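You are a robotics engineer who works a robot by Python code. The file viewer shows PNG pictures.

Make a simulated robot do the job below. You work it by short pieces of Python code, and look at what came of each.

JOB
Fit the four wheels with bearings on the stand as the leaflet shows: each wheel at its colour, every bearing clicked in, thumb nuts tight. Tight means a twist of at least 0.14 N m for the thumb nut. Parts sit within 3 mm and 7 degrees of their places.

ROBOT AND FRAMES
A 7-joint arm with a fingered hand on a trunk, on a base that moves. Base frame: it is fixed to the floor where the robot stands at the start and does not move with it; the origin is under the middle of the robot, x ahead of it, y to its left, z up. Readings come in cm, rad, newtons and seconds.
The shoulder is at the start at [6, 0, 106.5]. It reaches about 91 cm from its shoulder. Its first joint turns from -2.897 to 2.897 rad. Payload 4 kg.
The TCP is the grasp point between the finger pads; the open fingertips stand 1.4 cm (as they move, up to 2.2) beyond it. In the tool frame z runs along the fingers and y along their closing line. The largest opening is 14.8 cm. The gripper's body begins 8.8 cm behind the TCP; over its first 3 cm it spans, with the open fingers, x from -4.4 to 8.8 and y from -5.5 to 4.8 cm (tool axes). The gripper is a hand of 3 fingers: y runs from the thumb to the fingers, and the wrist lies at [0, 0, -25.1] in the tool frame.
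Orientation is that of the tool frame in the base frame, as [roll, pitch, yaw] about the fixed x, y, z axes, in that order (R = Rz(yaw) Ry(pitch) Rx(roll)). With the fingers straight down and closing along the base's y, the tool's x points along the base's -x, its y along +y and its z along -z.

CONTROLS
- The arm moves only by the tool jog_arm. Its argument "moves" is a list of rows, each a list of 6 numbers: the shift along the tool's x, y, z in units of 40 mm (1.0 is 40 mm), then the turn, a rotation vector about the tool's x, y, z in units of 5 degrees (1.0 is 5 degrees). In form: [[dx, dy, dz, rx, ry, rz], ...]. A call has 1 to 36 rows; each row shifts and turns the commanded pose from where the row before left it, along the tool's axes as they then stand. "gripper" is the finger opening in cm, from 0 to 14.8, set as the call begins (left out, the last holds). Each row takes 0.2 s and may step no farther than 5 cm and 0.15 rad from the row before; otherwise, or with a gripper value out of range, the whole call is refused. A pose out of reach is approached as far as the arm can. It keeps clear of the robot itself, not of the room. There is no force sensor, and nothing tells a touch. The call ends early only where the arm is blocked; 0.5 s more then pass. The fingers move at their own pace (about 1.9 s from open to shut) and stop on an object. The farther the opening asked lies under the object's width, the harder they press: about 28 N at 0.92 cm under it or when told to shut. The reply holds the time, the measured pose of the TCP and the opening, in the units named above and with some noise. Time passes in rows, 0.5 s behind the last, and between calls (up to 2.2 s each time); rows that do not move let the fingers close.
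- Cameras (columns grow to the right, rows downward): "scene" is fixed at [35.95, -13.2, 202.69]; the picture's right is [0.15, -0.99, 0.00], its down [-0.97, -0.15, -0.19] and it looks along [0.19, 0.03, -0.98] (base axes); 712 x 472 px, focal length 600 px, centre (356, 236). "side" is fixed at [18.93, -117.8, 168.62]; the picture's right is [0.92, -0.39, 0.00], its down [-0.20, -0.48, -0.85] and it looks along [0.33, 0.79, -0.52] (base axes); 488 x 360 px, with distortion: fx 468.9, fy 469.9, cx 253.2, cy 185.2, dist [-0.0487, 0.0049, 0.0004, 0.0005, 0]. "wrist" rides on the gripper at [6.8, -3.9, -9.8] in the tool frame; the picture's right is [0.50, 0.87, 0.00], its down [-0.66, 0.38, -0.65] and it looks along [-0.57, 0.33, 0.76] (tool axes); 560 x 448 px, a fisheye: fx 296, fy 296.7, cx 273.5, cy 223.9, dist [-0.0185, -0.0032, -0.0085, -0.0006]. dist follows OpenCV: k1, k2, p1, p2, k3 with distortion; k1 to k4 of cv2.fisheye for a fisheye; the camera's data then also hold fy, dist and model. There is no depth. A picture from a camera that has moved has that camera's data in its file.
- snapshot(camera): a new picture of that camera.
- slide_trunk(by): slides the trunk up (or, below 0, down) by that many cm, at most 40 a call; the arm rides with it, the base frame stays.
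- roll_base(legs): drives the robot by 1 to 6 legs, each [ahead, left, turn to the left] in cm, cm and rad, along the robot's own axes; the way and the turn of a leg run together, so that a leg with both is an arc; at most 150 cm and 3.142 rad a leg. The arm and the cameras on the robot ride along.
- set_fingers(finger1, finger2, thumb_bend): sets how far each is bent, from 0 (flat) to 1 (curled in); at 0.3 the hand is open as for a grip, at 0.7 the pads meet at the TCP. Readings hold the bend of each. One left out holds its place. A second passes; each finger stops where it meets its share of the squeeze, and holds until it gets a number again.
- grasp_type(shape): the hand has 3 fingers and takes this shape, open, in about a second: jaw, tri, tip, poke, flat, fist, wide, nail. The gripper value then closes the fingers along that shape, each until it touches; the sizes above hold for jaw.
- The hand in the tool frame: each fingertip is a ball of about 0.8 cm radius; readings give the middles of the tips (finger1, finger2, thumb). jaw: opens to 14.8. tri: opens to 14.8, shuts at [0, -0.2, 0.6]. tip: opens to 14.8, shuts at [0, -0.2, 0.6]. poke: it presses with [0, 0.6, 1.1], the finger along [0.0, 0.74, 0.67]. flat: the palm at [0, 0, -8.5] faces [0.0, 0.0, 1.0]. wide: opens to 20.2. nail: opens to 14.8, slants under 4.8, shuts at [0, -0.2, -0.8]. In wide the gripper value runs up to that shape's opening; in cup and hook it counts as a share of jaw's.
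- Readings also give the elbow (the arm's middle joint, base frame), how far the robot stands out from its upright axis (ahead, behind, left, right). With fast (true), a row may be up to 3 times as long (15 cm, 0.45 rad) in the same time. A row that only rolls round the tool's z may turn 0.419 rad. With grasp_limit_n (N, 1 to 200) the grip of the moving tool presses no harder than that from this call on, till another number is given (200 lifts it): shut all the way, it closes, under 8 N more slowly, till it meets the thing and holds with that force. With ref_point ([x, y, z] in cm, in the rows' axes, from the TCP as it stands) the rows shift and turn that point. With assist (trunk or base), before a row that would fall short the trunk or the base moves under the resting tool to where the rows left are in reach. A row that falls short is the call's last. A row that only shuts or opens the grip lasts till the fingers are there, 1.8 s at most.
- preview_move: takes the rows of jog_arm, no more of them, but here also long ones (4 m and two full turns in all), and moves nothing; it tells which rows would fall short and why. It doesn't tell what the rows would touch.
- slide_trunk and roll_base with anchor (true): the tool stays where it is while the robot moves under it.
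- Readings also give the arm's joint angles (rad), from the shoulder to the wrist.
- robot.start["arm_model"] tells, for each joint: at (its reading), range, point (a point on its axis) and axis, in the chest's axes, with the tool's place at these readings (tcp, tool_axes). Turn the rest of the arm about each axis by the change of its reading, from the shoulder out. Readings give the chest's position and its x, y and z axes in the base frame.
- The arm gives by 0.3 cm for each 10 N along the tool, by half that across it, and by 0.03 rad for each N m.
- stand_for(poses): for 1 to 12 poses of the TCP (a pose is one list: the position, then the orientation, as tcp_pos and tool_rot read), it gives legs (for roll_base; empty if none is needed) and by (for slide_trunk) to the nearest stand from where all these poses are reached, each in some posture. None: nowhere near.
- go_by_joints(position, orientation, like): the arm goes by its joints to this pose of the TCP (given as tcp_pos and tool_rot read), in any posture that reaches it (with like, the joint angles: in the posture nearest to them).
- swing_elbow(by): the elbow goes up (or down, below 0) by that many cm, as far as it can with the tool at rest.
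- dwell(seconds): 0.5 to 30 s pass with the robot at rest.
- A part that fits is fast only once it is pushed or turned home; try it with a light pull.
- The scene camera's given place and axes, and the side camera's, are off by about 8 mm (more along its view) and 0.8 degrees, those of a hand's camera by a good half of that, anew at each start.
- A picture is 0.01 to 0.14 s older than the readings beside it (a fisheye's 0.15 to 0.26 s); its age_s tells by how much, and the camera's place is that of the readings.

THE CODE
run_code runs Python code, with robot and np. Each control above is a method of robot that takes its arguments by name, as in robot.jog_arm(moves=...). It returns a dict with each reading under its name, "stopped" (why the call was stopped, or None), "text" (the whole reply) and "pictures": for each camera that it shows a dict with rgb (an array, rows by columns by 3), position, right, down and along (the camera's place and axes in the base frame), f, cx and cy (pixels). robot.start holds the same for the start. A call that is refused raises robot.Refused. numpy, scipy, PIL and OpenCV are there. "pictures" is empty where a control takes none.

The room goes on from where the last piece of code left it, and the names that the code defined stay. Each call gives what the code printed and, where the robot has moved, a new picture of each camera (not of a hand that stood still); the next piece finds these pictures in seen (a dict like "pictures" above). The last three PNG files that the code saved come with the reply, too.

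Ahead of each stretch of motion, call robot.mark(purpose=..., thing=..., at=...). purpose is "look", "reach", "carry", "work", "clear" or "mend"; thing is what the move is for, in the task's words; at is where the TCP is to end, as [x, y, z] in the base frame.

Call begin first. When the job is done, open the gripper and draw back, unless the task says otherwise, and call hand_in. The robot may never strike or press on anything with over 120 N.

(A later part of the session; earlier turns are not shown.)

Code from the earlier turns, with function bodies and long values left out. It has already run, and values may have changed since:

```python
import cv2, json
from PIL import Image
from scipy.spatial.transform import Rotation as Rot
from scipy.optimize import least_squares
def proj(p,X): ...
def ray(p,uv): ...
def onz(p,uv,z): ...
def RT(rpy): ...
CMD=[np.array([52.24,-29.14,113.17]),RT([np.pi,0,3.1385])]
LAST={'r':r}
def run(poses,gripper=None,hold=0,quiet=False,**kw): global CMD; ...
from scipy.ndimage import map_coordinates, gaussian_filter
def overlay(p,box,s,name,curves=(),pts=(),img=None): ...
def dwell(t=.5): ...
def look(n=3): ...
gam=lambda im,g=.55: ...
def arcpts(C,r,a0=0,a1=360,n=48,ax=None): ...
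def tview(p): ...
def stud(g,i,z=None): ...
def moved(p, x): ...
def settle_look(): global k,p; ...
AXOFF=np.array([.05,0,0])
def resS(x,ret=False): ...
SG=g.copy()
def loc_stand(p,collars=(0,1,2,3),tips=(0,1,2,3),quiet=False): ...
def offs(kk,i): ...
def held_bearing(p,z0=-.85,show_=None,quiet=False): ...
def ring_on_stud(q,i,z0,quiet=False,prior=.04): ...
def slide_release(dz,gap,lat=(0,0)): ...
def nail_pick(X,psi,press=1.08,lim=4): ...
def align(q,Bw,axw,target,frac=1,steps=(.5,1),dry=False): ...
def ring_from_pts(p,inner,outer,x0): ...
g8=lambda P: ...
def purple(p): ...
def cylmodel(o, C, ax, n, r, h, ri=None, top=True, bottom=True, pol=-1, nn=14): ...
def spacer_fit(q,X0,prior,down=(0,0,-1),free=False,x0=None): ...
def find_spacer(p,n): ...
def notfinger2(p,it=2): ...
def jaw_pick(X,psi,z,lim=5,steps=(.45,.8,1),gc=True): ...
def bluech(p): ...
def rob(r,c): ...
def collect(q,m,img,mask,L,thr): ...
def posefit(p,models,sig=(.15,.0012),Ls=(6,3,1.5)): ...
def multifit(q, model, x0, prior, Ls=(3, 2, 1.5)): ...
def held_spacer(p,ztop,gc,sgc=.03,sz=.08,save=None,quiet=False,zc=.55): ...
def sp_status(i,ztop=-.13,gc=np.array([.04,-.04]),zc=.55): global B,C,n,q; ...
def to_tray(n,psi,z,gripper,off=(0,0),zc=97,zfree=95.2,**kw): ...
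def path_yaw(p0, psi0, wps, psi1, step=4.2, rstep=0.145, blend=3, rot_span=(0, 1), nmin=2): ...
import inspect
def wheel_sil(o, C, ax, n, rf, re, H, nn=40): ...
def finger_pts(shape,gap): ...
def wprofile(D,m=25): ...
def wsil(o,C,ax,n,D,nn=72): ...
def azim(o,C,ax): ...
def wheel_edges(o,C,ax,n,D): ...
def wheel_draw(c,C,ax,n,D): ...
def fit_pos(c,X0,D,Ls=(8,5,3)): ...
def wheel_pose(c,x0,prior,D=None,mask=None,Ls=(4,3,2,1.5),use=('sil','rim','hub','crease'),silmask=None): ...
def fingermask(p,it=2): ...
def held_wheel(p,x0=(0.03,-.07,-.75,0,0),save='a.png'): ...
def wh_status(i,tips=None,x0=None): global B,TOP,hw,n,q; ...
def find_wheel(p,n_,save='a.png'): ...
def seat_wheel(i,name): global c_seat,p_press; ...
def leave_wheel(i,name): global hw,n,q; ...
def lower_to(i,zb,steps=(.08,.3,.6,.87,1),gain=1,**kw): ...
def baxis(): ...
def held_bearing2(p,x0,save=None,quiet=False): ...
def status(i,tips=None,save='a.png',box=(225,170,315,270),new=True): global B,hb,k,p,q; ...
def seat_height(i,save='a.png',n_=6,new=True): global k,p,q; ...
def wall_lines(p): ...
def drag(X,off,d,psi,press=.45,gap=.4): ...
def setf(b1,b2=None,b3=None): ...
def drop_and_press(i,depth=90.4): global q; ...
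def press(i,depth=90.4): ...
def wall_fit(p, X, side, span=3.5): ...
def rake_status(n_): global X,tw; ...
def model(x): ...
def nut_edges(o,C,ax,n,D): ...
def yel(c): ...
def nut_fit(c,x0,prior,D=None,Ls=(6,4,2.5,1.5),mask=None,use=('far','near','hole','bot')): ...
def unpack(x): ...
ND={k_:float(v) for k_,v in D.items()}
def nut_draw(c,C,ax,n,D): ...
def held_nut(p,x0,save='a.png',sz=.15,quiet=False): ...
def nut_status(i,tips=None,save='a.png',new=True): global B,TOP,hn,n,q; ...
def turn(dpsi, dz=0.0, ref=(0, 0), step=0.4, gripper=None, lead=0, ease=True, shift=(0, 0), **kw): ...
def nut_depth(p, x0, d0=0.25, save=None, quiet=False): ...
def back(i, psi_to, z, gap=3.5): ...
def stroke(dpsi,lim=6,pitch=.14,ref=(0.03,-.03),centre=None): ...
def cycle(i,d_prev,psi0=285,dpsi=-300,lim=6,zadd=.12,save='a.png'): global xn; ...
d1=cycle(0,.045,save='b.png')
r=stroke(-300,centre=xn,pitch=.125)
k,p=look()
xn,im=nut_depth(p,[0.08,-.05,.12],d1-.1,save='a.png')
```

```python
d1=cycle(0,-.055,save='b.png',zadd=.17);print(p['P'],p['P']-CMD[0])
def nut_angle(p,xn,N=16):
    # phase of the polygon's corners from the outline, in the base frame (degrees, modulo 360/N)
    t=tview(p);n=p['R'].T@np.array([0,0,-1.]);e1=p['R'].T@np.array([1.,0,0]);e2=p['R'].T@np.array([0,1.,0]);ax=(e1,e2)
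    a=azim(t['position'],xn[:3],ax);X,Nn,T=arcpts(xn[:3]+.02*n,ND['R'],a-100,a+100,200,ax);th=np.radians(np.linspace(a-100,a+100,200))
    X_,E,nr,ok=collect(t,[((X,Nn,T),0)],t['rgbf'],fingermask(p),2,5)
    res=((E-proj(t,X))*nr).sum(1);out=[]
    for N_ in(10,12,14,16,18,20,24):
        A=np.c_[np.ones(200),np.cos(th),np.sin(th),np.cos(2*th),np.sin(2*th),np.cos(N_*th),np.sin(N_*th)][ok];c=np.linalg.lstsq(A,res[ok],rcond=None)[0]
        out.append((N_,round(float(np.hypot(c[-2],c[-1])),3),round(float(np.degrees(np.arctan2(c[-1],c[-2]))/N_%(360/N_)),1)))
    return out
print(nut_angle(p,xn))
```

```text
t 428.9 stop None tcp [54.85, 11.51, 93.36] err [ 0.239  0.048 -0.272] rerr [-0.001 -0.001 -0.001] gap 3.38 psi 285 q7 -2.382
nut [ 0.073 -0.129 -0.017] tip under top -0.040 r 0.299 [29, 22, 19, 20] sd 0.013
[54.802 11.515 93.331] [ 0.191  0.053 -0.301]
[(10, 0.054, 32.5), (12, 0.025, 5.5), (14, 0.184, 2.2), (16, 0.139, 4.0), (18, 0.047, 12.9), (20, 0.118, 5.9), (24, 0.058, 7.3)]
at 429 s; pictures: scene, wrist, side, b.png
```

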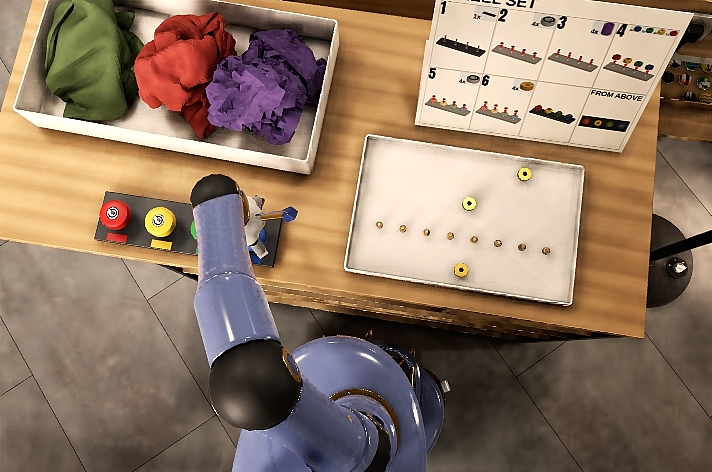

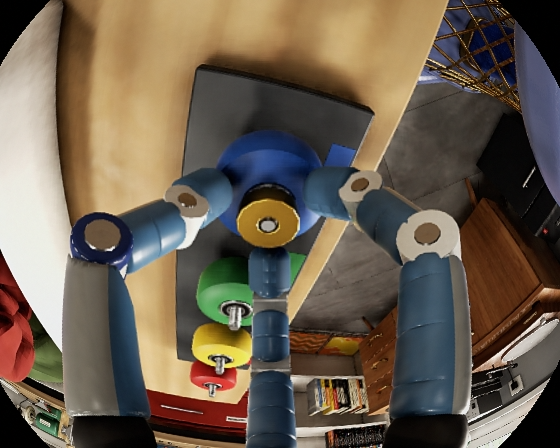

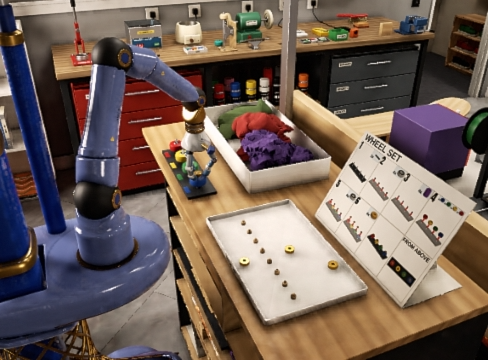

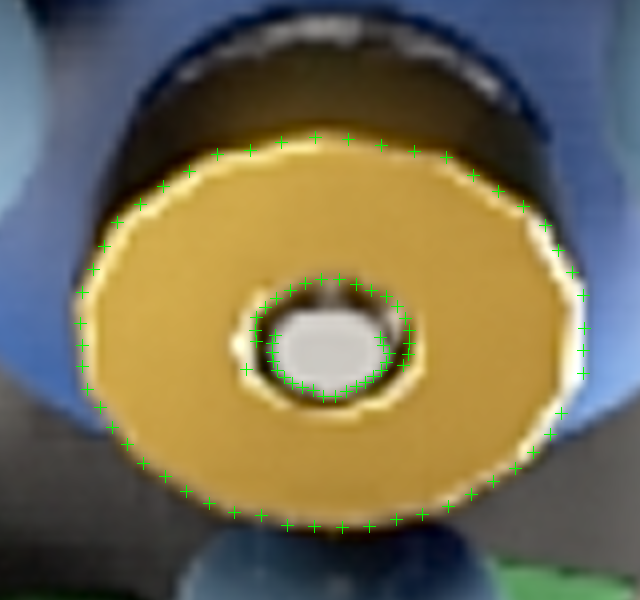

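```python
def nut_phase(p,xn,Ns=(15,),both=False):
    t=tview(p);n=p['R'].T@np.array([0,0,-1.]);ax=(p['R'].T@np.array([1.,0,0]),p['R'].T@np.array([0,1.,0]))
    a=azim(t['position'],xn[:3],ax);m=fingermask(p,1);out=[]
    segs=[(xn[:3]+.02*n,ND['R'],a-100,a+100,t['rgbf']),(xn[:3],ND['Rt'],a+110,a+250,t['rgbf'])]
    TH=[];RS=[];SEG=[]
    for j,(C,R_,a0,a1,img) in enumerate(segs):
        nn=int(a1-a0);X,Nn,T=arcpts(C,R_,a0,a1,nn,ax);th=np.radians(np.linspace(a0,a1,nn))
        X_,E,nr,ok=collect(t,[((X,Nn,T),0)],img,m,1.5,5);sc=((proj(t,X+.01*Nn)-proj(t,X))*nr).sum(1)/.01
        res=((E-proj(t,X))*nr).sum(1)/sc;TH.append(th[ok]);RS.append(res[ok]);SEG.append(np.full(ok.sum(),j))
    th,res,sg=map(np.concatenate,(TH,RS,SEG))
    if not both: th,res,sg=th[sg==0],res[sg==0],sg[sg==0]
    for N_ in Ns:
        A=np.c_[sg==0,sg==1,np.cos(th),np.sin(th),np.cos(2*th),np.sin(2*th),np.cos(N_*th),np.sin(N_*th)].astype(float)
        c=least_squares(lambda c:(A@c-res)/.012,np.zeros(8),loss='soft_l1').x
        out.append((N_,round(float(np.hypot(c[-2],c[-1])),4),round(float(np.degrees(np.arctan2(c[-1],c[-2]))/N_%(360/N_)),1)))
    return out
print(nut_phase(p,xn,range(12,19)))
CMD[0][2]=93.43
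d=CMD[1]@np.r_[xn[:2]-np.array([.05,-.05]),0]*.8
run([(CMD[0]+d+[0,0,.08],CMD[1])],gripper=0,hold=1,grasp_limit_n=6)
settle_look();xn,im0=nut_depth(p,xn,-.04);p0=p;print(nut_phase(p,xn,(14,15,16)),LAST['r']['fingertips'])
turn(-15,dz=0,ref=(.03,-.03),step=.15)
settle_look();xn,im1=nut_depth(p,xn,-.04);print(nut_phase(p,xn,(14,15,16)),LAST['r']['fingertips'])
Image.fromarray(np.hstack([overlay(c,(195,160,345,290),6,None,img=gam(c['rgbf'],.7)) for c in(p0,p)])).save('a.png')
```

```text
[(12, 0.0019, 5.0), (13, 0.0074, 22.0), (14, 0.0104, 2.2), (15, 0.0011, 5.2), (16, 0.0082, 3.9), (17, 0.0068, 9.1), (18, 0.0032, 13.9)]
t 430.3 stop None tcp [54.77, 11.46, 93.38] err [ 0.103  0.032 -0.13 ] rerr [ 0.001 -0.001 -0.007] gap 1.93 psi 285 q7 -2.382
nut [ 0.007 -0.012 -0.021] tip under top -0.038 r 0.299 [19, 12, 20, 19] sd 0.014
[(14, 0.0104, 1.8), (15, 0.0077, 8.2), (16, 0.0024, 15.1)] [[1.64, 0.95, 0.64], [-1.7, 0.94, 0.57], [-0.01, -1.69, 0.58]]
t 431.6 stop None tcp [54.9, 11.47, 93.32] err [ 0.222  0.038 -0.19 ] rerr [ 0.001 -0.001 -0.003] gap 2.11 psi 270 q7 -2.157
nut [0.056 0.002 0.07 ] tip under top -0.076 r 0.295 [27, 10, 18, 20] sd 0.013
[(14, 0.0125, 2.6), (15, 0.0079, 6.6), (16, 0.0048, 5.7)] [[1.69, 0.89, 0.63], [-1.5, 1.09, 0.58], [-0.01, -1.69, 0.58]]
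at 432 s; pictures: scene, wrist, side, a.png
```

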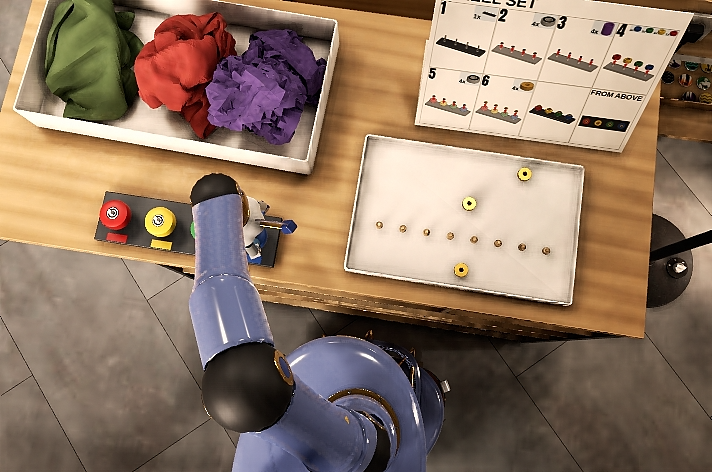

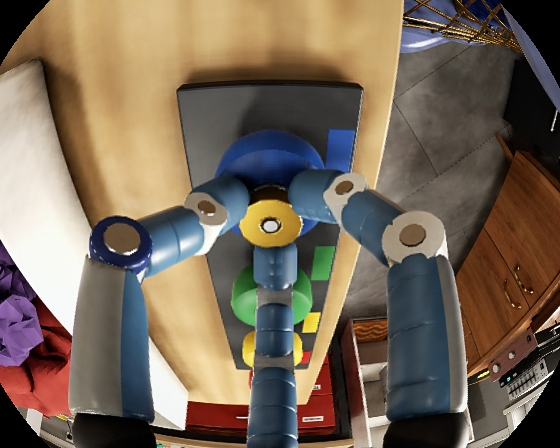

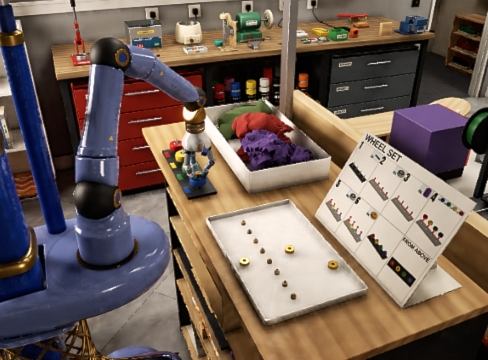

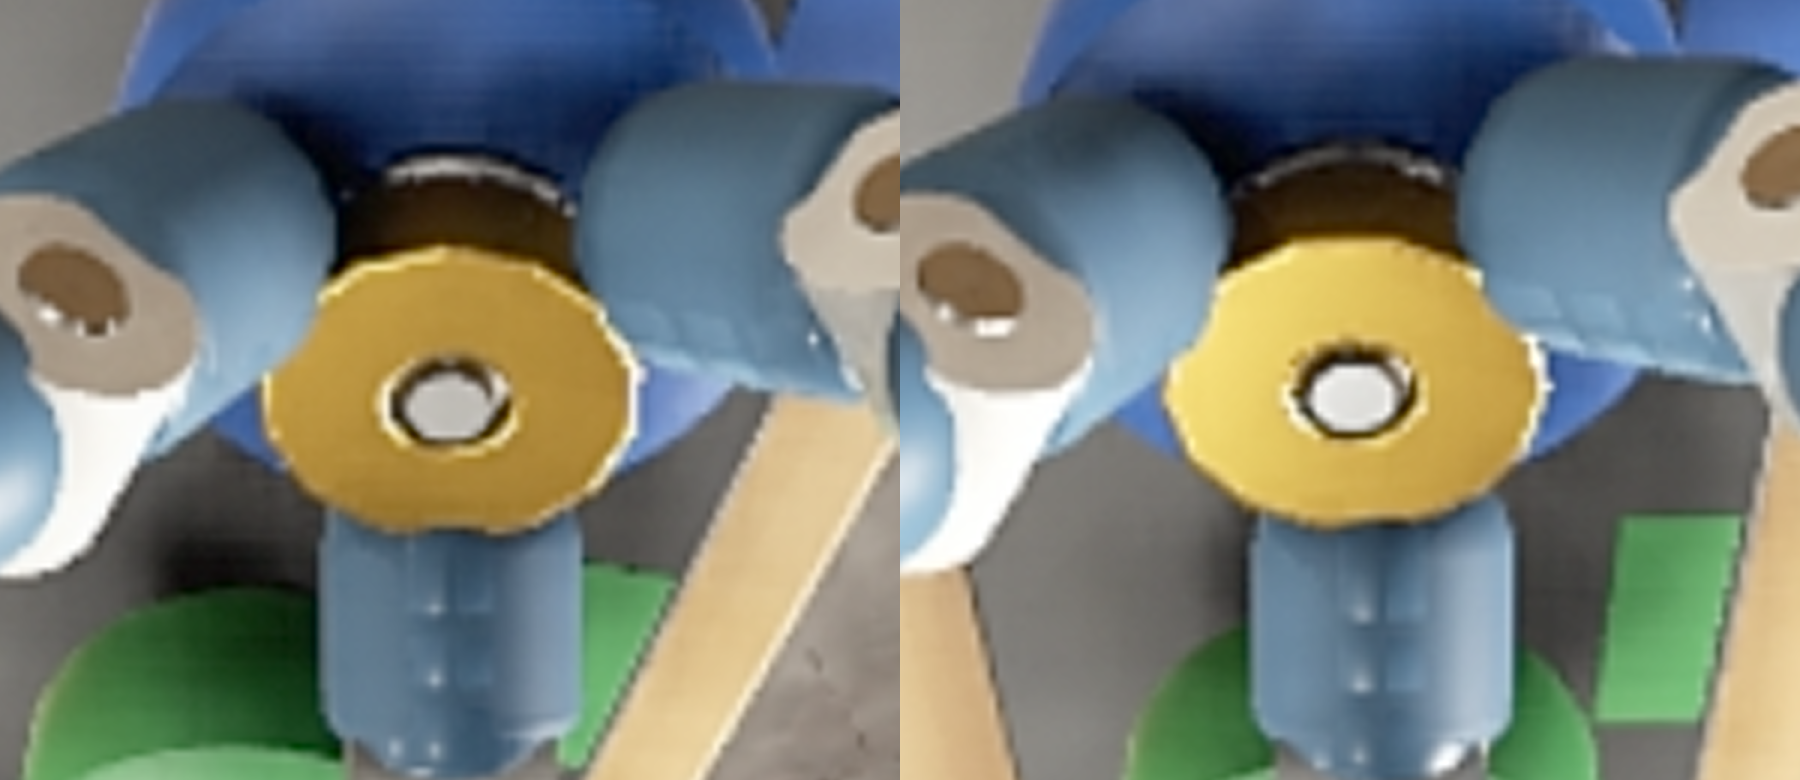

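```python
run([],gripper=0,hold=1,grasp_limit_n=16)
turn(-30,dz=0,ref=(.03,-.03),step=.14,ease=False)
settle_look();xn,im1=nut_depth(p,xn,-.05);print(nut_phase(p,xn,(14,)),LAST['r']['fingertips'],LAST['r']['finger_gap'],LAST['r']['joint angles'])
Image.fromarray(np.hstack([overlay(c,(195,160,345,290),6,None,img=gam(c['rgbf'],.7)) for c in(p0,p)])).save('a.png')
```

```text
t 432.8 stop None tcp [54.98, 11.45, 93.32] err [ 0.302  0.018 -0.19 ] rerr [ 0.     0.001 -0.001] gap 2.11 psi 270 q7 -2.161
t 434.1 stop None tcp [55.12, 11.37, 93.43] err [ 0.42  -0.062 -0.08 ] rerr [ 0.    -0.002  0.004] gap 2.04 psi 240 q7 -1.679
nut [0.11  0.151 0.261] tip under top -0.100 r 0.301 [18, 11, 20, 20] sd 0.015
[(14, 0.0112, 18.4)] [[1.83, 0.62, 0.58], [-1.33, 0.99, 0.47], [-0.02, -1.72, 0.49]] 2.01 [-1.115, 0.387, -0.557, 1.946, 0.262, 0.876, -1.679]
at 435 s; pictures: scene, wrist, side, a.png
```

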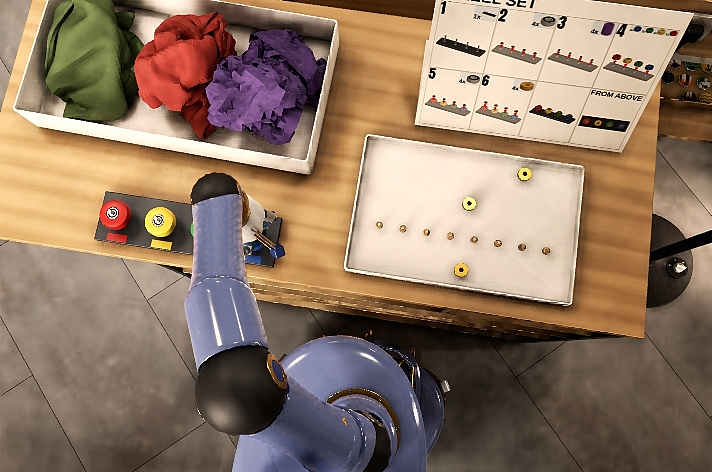

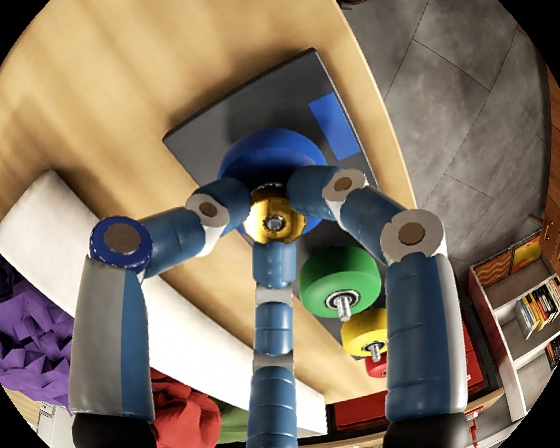

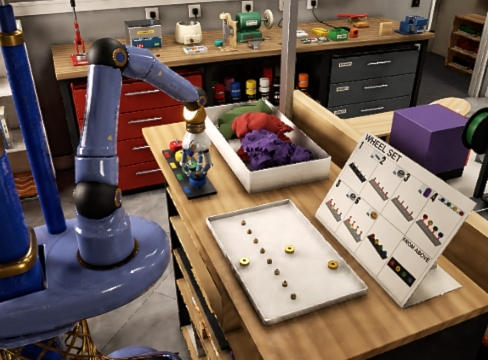

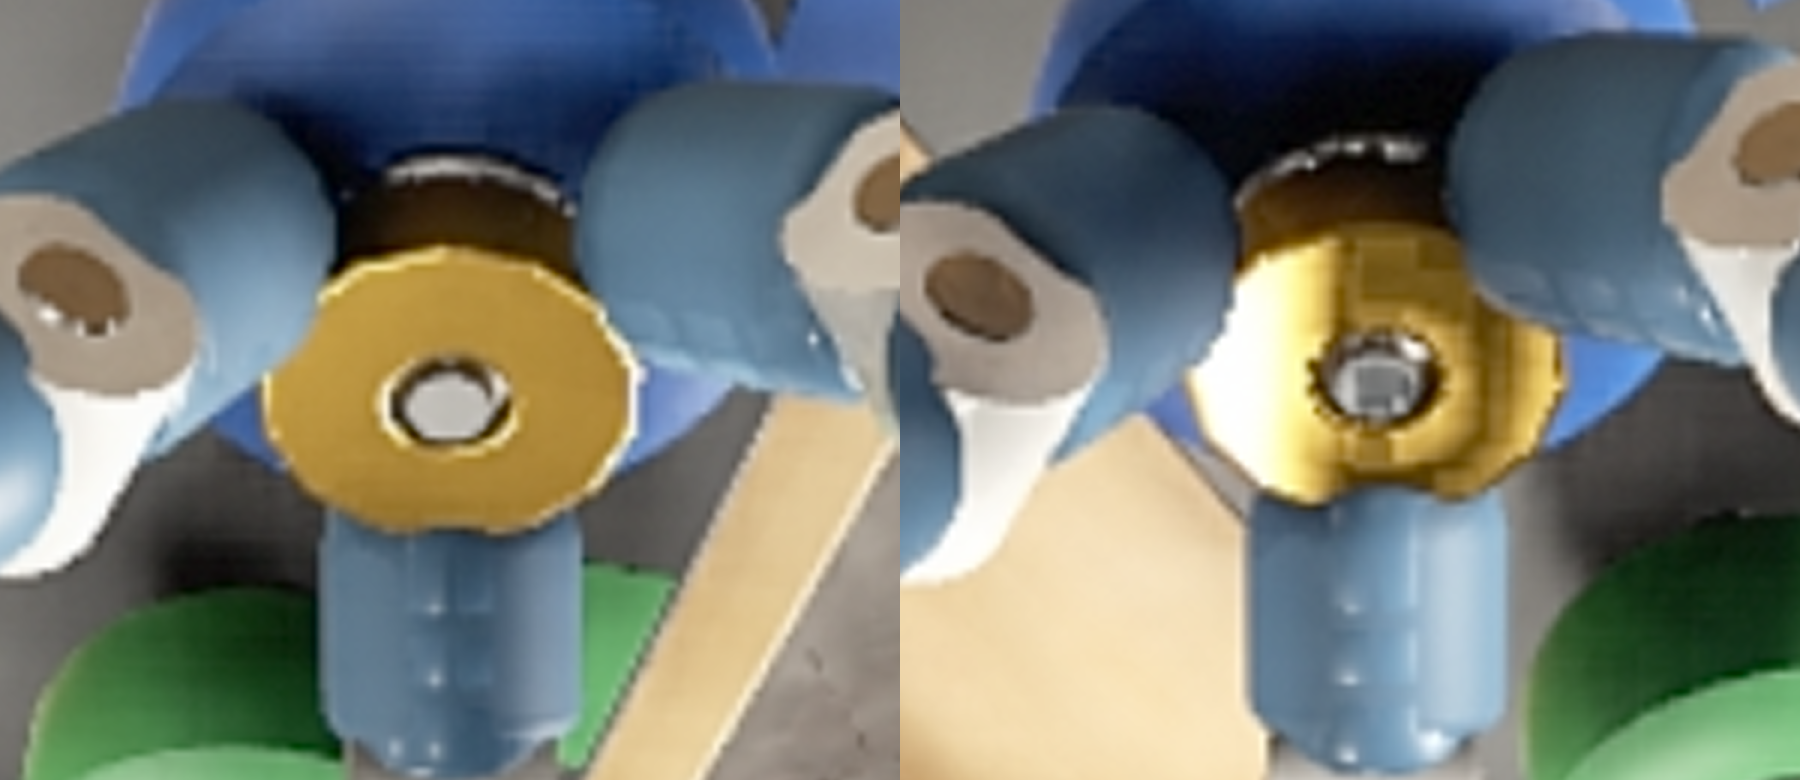

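```python
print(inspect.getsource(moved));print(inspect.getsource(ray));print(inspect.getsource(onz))
def egomotion(a,b,ztab=86.45,save=None):
    # small motion of the hand between two wrist pictures, from the still background
    ga,gb=[np.clip(gam(c['rgbf'],.7).astype(np.float32).mean(2),0,255) for c in(a,b)]
    def hp(g):
        h=g-gaussian_filter(g,6);h=h/(np.sqrt(gaussian_filter(h*h,10))+2);return np.clip(128+45*h,0,255).astype(np.uint8)
    ha,hb_=hp(ga),hp(gb)
    yy,xx=np.mgrid[:448,:560];m=(np.hypot(xx-273.5,yy-223.9)<285)&(xx>12)&(xx<547)&(yy>12)&(yy<435)
    m&=~((yy>150)&(xx>45)&(xx<185))&~((yy>140)&(xx>355)&(xx<500))&~((yy>110)&(yy<290)&(xx>150)&(xx<400))&~((yy>200)&(xx>230)&(xx<310))
    u=cv2.goodFeaturesToTrack(ga.astype(np.uint8),900,.003,6,mask=m.astype(np.uint8),blockSize=5)
    v,st,er=cv2.calcOpticalFlowPyrLK(ha,hb_,u,None,winSize=(15,15),maxLevel=2);w,st2,_=cv2.calcOpticalFlowPyrLK(hb_,ha,v,None,winSize=(15,15),maxLevel=2)
    ok=(st[:,0]&st2[:,0]).astype(bool)&(np.linalg.norm(w-u,axis=2)[:,0]<.15);u=u[ok,0].astype(float);v=v[ok,0].astype(float)
    D_=np.array(ray(a,u));o=a['position'];s=(ztab-o[2])/np.minimum(D_[:,2],-1e-3);Xt=o+D_*s[:,None]
    tab=(Xt[:,0]>48.5)&(Xt[:,0]<100)&(Xt[:,1]>-62)&(Xt[:,1]<55)
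    near=tab&(np.abs(Xt[:,0]-54)<6)&(Xt[:,1]>6)&(Xt[:,1]<45);s[near]=(87.9-o[2])/D_[near,2]
    s[~tab]=np.minimum(-o[2]/np.minimum(D_[~tab,2],-1e-3),200);X=o+D_*s[:,None]
    f=lambda x:((proj(moved(a,x),X)-v)/.15).ravel()
    r_=least_squares(f,np.zeros(6),loss='cauchy',x_scale=[.1]*3+[.003]*3);sd=np.sqrt(np.diag(np.linalg.pinv(r_.jac.T@r_.jac)))
    print('moved',r_.x[:3],'turned mrad',1000*r_.x[3:],'sd',1000*sd[3:],'n',len(u),int(tab.sum()),'res %.2f px'%(np.median(np.abs(r_.fun))*.15))
    return r_.x
k,pa=look(8);ra=LAST['r']
robot.mark(purpose='clear',thing='thumb nut',at=[float(v) for v in stud(SG,0,95.5)])
run([],gripper=3.6,hold=1);dwell();k,pb=look(8);p=pb;rb=LAST['r']
print(np.array(rb['joint angles'])-ra['joint angles'],Rot.from_matrix(RT(rb['tool_rot'])@RT(ra['tool_rot']).T).as_rotvec()*1000)
x=egomotion(pa,pb);print('twist about %.3f N m'%(-x[5]/.03))
xn,im=nut_depth(p,[.05,0,.1],-.06,save='a.png');print(nut_phase(p,xn,(14,)))
```

```text
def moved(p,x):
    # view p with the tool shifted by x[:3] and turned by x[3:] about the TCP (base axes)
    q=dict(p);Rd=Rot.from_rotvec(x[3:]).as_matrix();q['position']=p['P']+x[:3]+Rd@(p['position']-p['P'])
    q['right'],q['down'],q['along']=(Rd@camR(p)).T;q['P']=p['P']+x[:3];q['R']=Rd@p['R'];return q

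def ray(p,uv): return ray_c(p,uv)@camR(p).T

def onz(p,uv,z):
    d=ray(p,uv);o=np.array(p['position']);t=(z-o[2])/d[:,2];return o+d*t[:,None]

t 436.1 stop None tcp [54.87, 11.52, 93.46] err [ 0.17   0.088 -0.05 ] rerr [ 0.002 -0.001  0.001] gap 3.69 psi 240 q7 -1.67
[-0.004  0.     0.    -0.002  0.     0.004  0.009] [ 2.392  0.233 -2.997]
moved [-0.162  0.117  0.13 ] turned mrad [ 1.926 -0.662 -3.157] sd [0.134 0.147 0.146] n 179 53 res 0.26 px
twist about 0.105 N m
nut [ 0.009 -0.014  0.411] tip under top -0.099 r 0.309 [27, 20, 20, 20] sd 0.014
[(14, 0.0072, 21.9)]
at 437 s; pictures: scene, wrist, side, a.png
```

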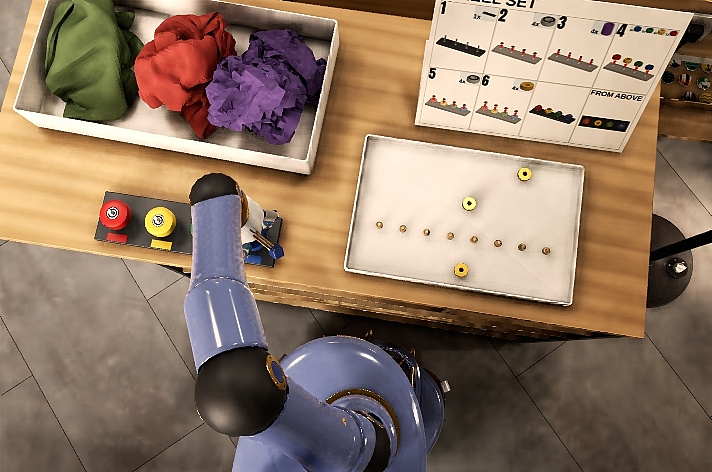

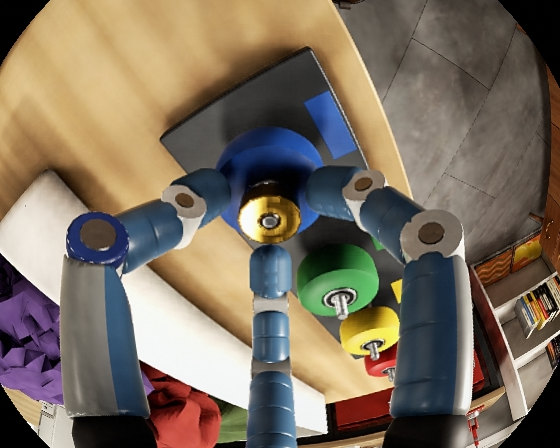

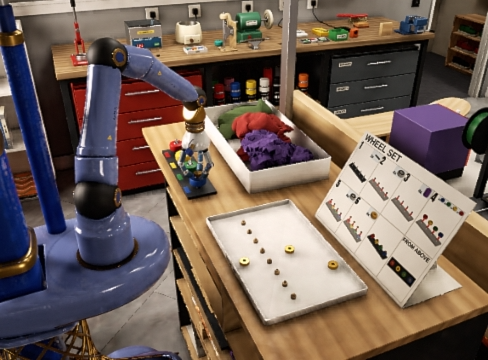

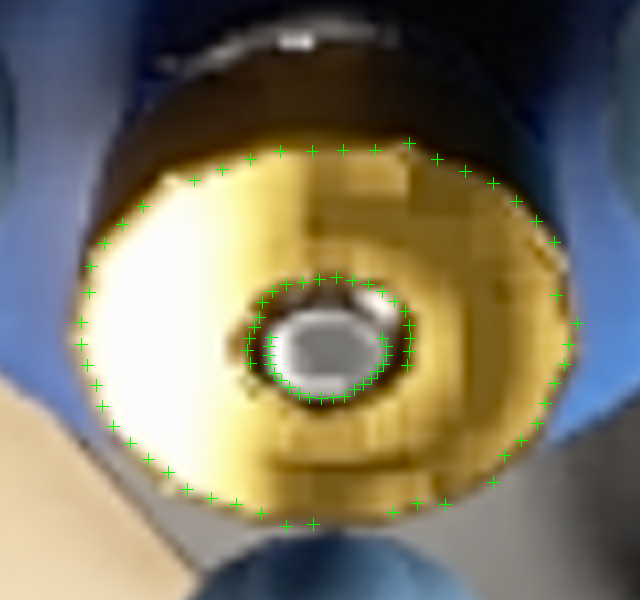

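```python
q=loc_stand(p,tips=[1,2,3]);print(q['P'],q['P']-CMD[0],'stud in tool',q['R'].T@(stud(SG,0,93.42)+AXOFF-q['P']))
robot.mark(purpose='work',thing='thumb nut',at=[float(v) for v in stud(SG,0,93.45)])
d=stud(SG,0,93.47)+AXOFF-q['P'];print(d)
assert np.abs(d).max()<.35
run([(CMD[0]+d*.9,CMD[1])],gripper=0,hold=1,grasp_limit_n=200)
settle_look();p0=p;xn,im0=nut_depth(p,[0,0,.1],-.07);print(nut_phase(p,xn,(14,)),LAST['r']['fingertips'],LAST['r']['finger_gap'])
r=turn(-45,dz=0,ref=(0,0),step=.14,ease=False)
k,pa0=look(2)
dwell();k,pa=look(6);p=pa;xn,im1=nut_depth(p,xn,-.07);print(nut_phase(p,xn,(14,)),LAST['r']['fingertips'],LAST['r']['finger_gap'])
egomotion(pa0,pa)
Image.fromarray(np.hstack([overlay(c,(195,160,345,290),6,None,img=gam(c['rgbf'],.7)) for c in(p0,p)])).save('a.png')
```

```text
pose fix [-0.117  0.192  0.103  0.001 -0.     0.001] sd [0.009 0.013 0.022] n 118 rms 0.13
[54.782 11.745 93.597] [0.083 0.313 0.087] stud in tool [ 0.164 -0.14   0.176]
[-0.072 -0.203 -0.127]
t 437.4 stop None tcp [54.69, 11.35, 93.4] err [0.055 0.101 0.004] rerr [0.002 0.001 0.001] gap 1.89 psi 240 q7 -1.674
nut [-0.292  0.04   0.318] tip under top -0.084 r 0.309 [23, 17, 20, 20] sd 0.013
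[(14, 0.0201, 23.4)] [[1.55, 0.86, 0.72], [-1.92, 1.07, 0.56], [0.03, -2.02, 0.7]] 1.78
t 439.5 stop None tcp [54.3, 11.37, 93.36] err [-0.335  0.121 -0.036] rerr [-0.002  0.004 -0.004] gap 1.64 psi 195 q7 -0.965
nut [-0.576  0.327  0.188] tip under top 0.702 r 0.305 [13, 1, 18, 8] sd 0.025
[(14, 0.0056, 17.2)] [[1.05, -0.68, 0.27], [-1.12, 1.86, 0.38], [-0.01, -1.4, 0.36]] 1.64
moved [-0.039  0.022 -0.023] turned mrad [  1.082   2.212 -22.547] sd [0.146 0.129 0.158] n 192 83 res 0.25 px
at 440 s; pictures: scene, wrist, side, a.png
```

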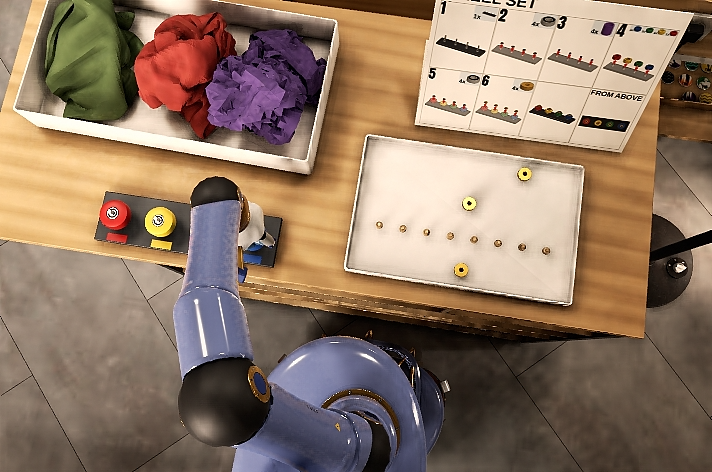

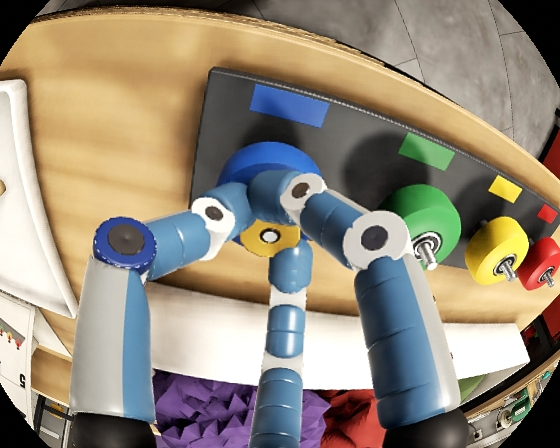

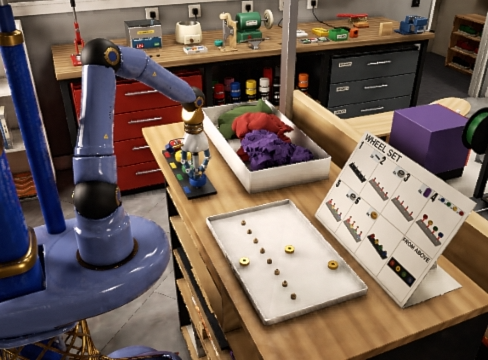

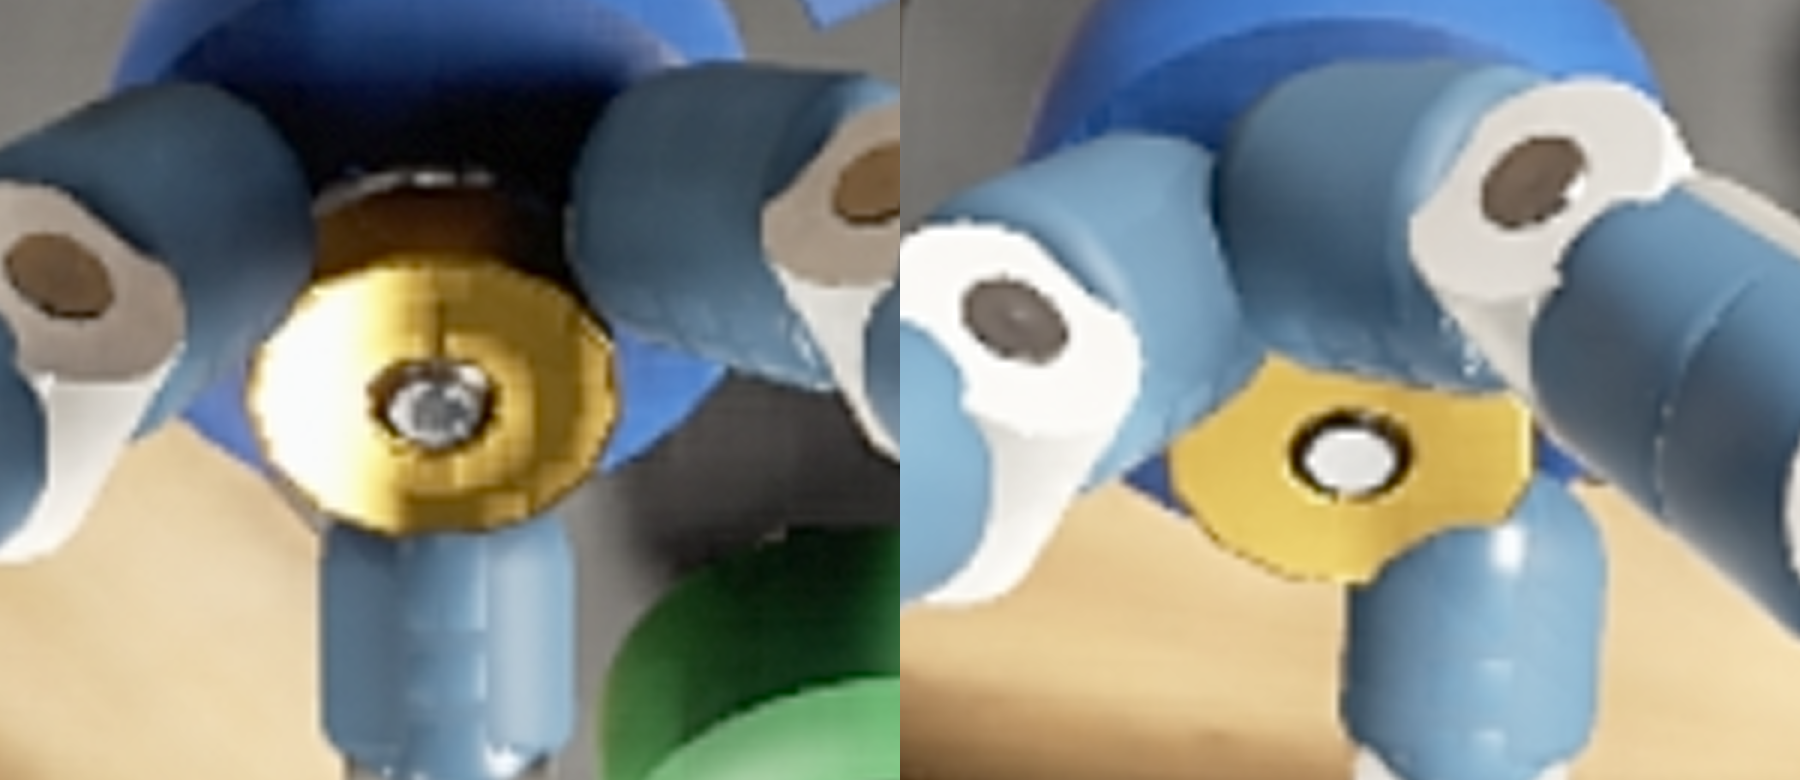

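```python
ra=LAST['r']
run([],gripper=3.6,hold=1,grasp_limit_n=20);dwell();k,pb=look(8);p=pb;rb=LAST['r']
print(np.array(rb['joint angles'])-ra['joint angles'],Rot.from_matrix(RT(rb['tool_rot'])@RT(ra['tool_rot']).T).as_rotvec()*1000,rb['fingertips'])
x=egomotion(pa,pb);print('twist about %.3f N m'%(-x[5]/.03))
xn,im=nut_depth(p,[.05,0,.1],-.06,save='a.png');print(nut_phase(p,xn,(14,)),nut_phase(p,xn,(14,),both=True))
q=loc_stand(p,tips=[1,2,3]);print(q['P'],q['P']-CMD[0],'stud in tool',q['R'].T@(stud(SG,0,93.42)+AXOFF-q['P']))
```

```text
t 441.5 stop None tcp [54.76, 11.35, 93.31] err [ 0.125  0.101 -0.086] rerr [-0.003 -0.    -0.004] gap 3.8 psi 195 q7 -0.969
[ 0.005  0.007 -0.002 -0.011  0.002  0.003 -0.002] [-1.046 -3.861 -2.   ] [[2.26, 1.24, 0.54], [-2.34, 1.28, 0.55], [0.08, -2.61, 0.58]]
moved [0.401 0.04  0.024] turned mrad [-0.033 -4.361 -2.508] sd [0.201 0.135 0.2  ] n 164 79 res 0.44 px
twist about 0.084 N m
nut [ 0.034  0.045 -0.062] tip under top -0.051 r 0.305 [25, 20, 20, 20] sd 0.013
[(14, 0.0105, 18.0)] [(14, 0.013, 18.4)]
pose fix [-0.03   0.145  0.042  0.001 -0.    -0.   ] sd [0.01  0.009 0.022] n 186 rms 0.09
[54.74  11.495 93.328] [ 0.105  0.246 -0.067] stud in tool [ 0.041  0.037 -0.092]
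at 442 s; pictures: scene, wrist, side, a.png
```

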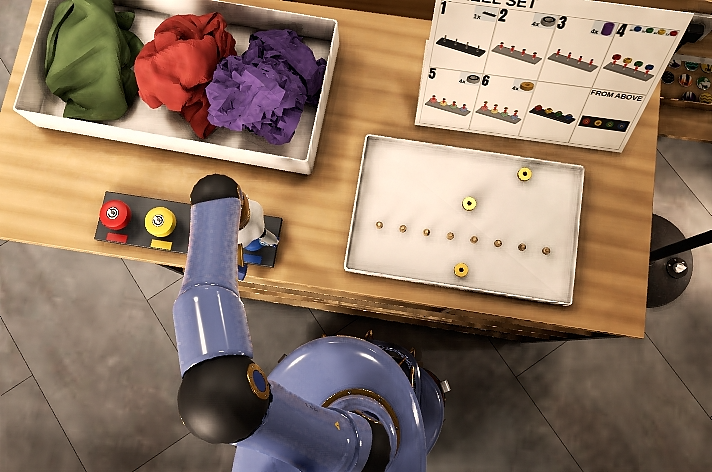

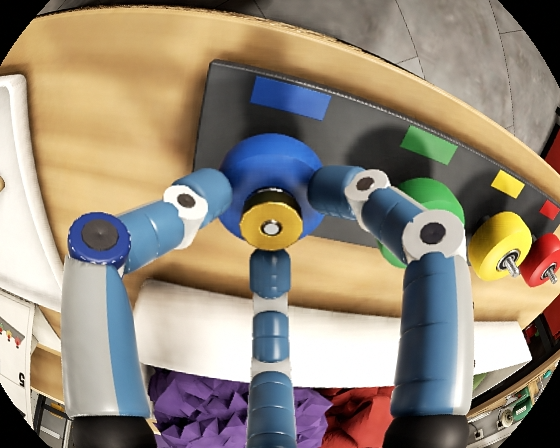

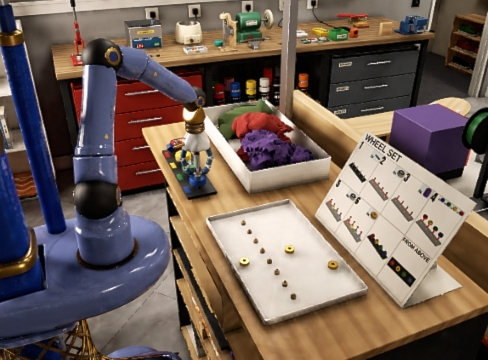

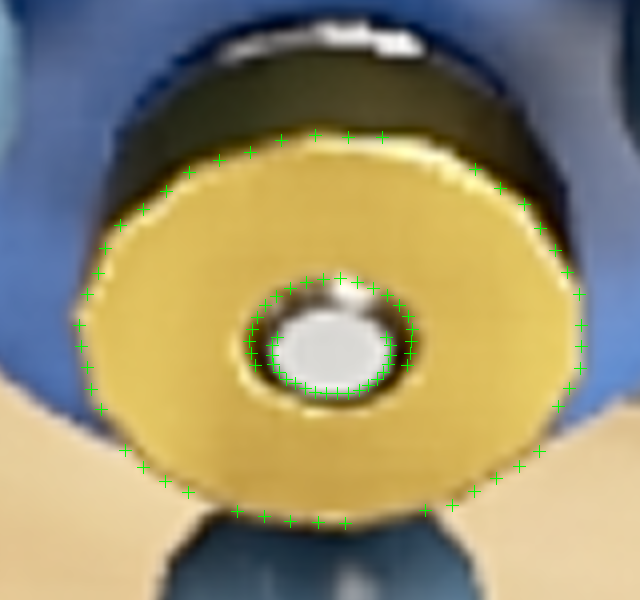

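```python
robot.mark(purpose='work',thing='thumb nut',at=[float(v) for v in stud(SG,0,93.5)])
run([],gripper=0,hold=1,grasp_limit_n=16)
dwell();k,p=look(5);pA=p;qA=loc_stand(p,tips=[2,3]);xA,imA=nut_depth(p,[0.04,.04,-.06],-.05);print(qA['P'],qA['P']-CMD[0],LAST['r']['fingertips'],LAST['r']['finger_gap'])
c0=CMD[0].copy()
run([(c0+[0,0,z_],CMD[1]) for z_ in(.2,.45,.7)])
dwell();k,p=look(5);pB=p;qB=loc_stand(p,tips=[2,3]);xB,imB=nut_depth(p,xA[:3]+[0,0,.2],-.05);print(qB['P'],qB['P']-CMD[0],LAST['r']['fingertips'],LAST['r']['finger_gap'])
print('hand rose',qB['P']-qA['P'])
Image.fromarray(np.hstack([overlay(c,(195,160,345,290),6,None,img=gam(c['rgbf'],.7)) for c in(pA,pB)])).save('a.png')
```

```text
t 443.3 stop None tcp [54.87, 11.45, 93.53] err [0.235 0.201 0.134] rerr [-0.002 -0.004 -0.004] gap 2.12 psi 195 q7 -0.965
pose fix [-0.093  0.084  0.053  0.001 -0.    -0.   ] sd [0.01  0.009 0.022] n 188 rms 0.12
nut [ 0.16  -0.008  0.298] tip under top -0.263 r 0.302 [25, 11, 18, 10] sd 0.015
[54.965 11.536 93.597] [0.33  0.286 0.201] [[1.87, 0.94, 0.71], [-1.64, 0.92, 0.92], [0.03, -1.93, 0.61]] 1.92
t 444.9 stop None tcp [54.97, 11.44, 93.53] err [ 0.335  0.191 -0.566] rerr [-0.003 -0.001 -0.002] gap 1.97 psi 195 q7 -0.979
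pose fix [-0.02   0.095  0.124  0.001 -0.    -0.   ] sd [0.01  0.009 0.022] n 191 rms 0.11
nut [0.095 0.041 0.42 ] tip under top -0.067 r 0.302 [17, 8, 20, 20] sd 0.014
[54.905 11.509 93.682] [ 0.27   0.26  -0.413] [[1.69, 0.92, 0.5], [-1.48, 0.83, 0.81], [0.07, -1.82, 0.52]] 1.91
hand rose [-0.06  -0.026  0.085]
at 445 s; pictures: scene, wrist, side, a.png
```

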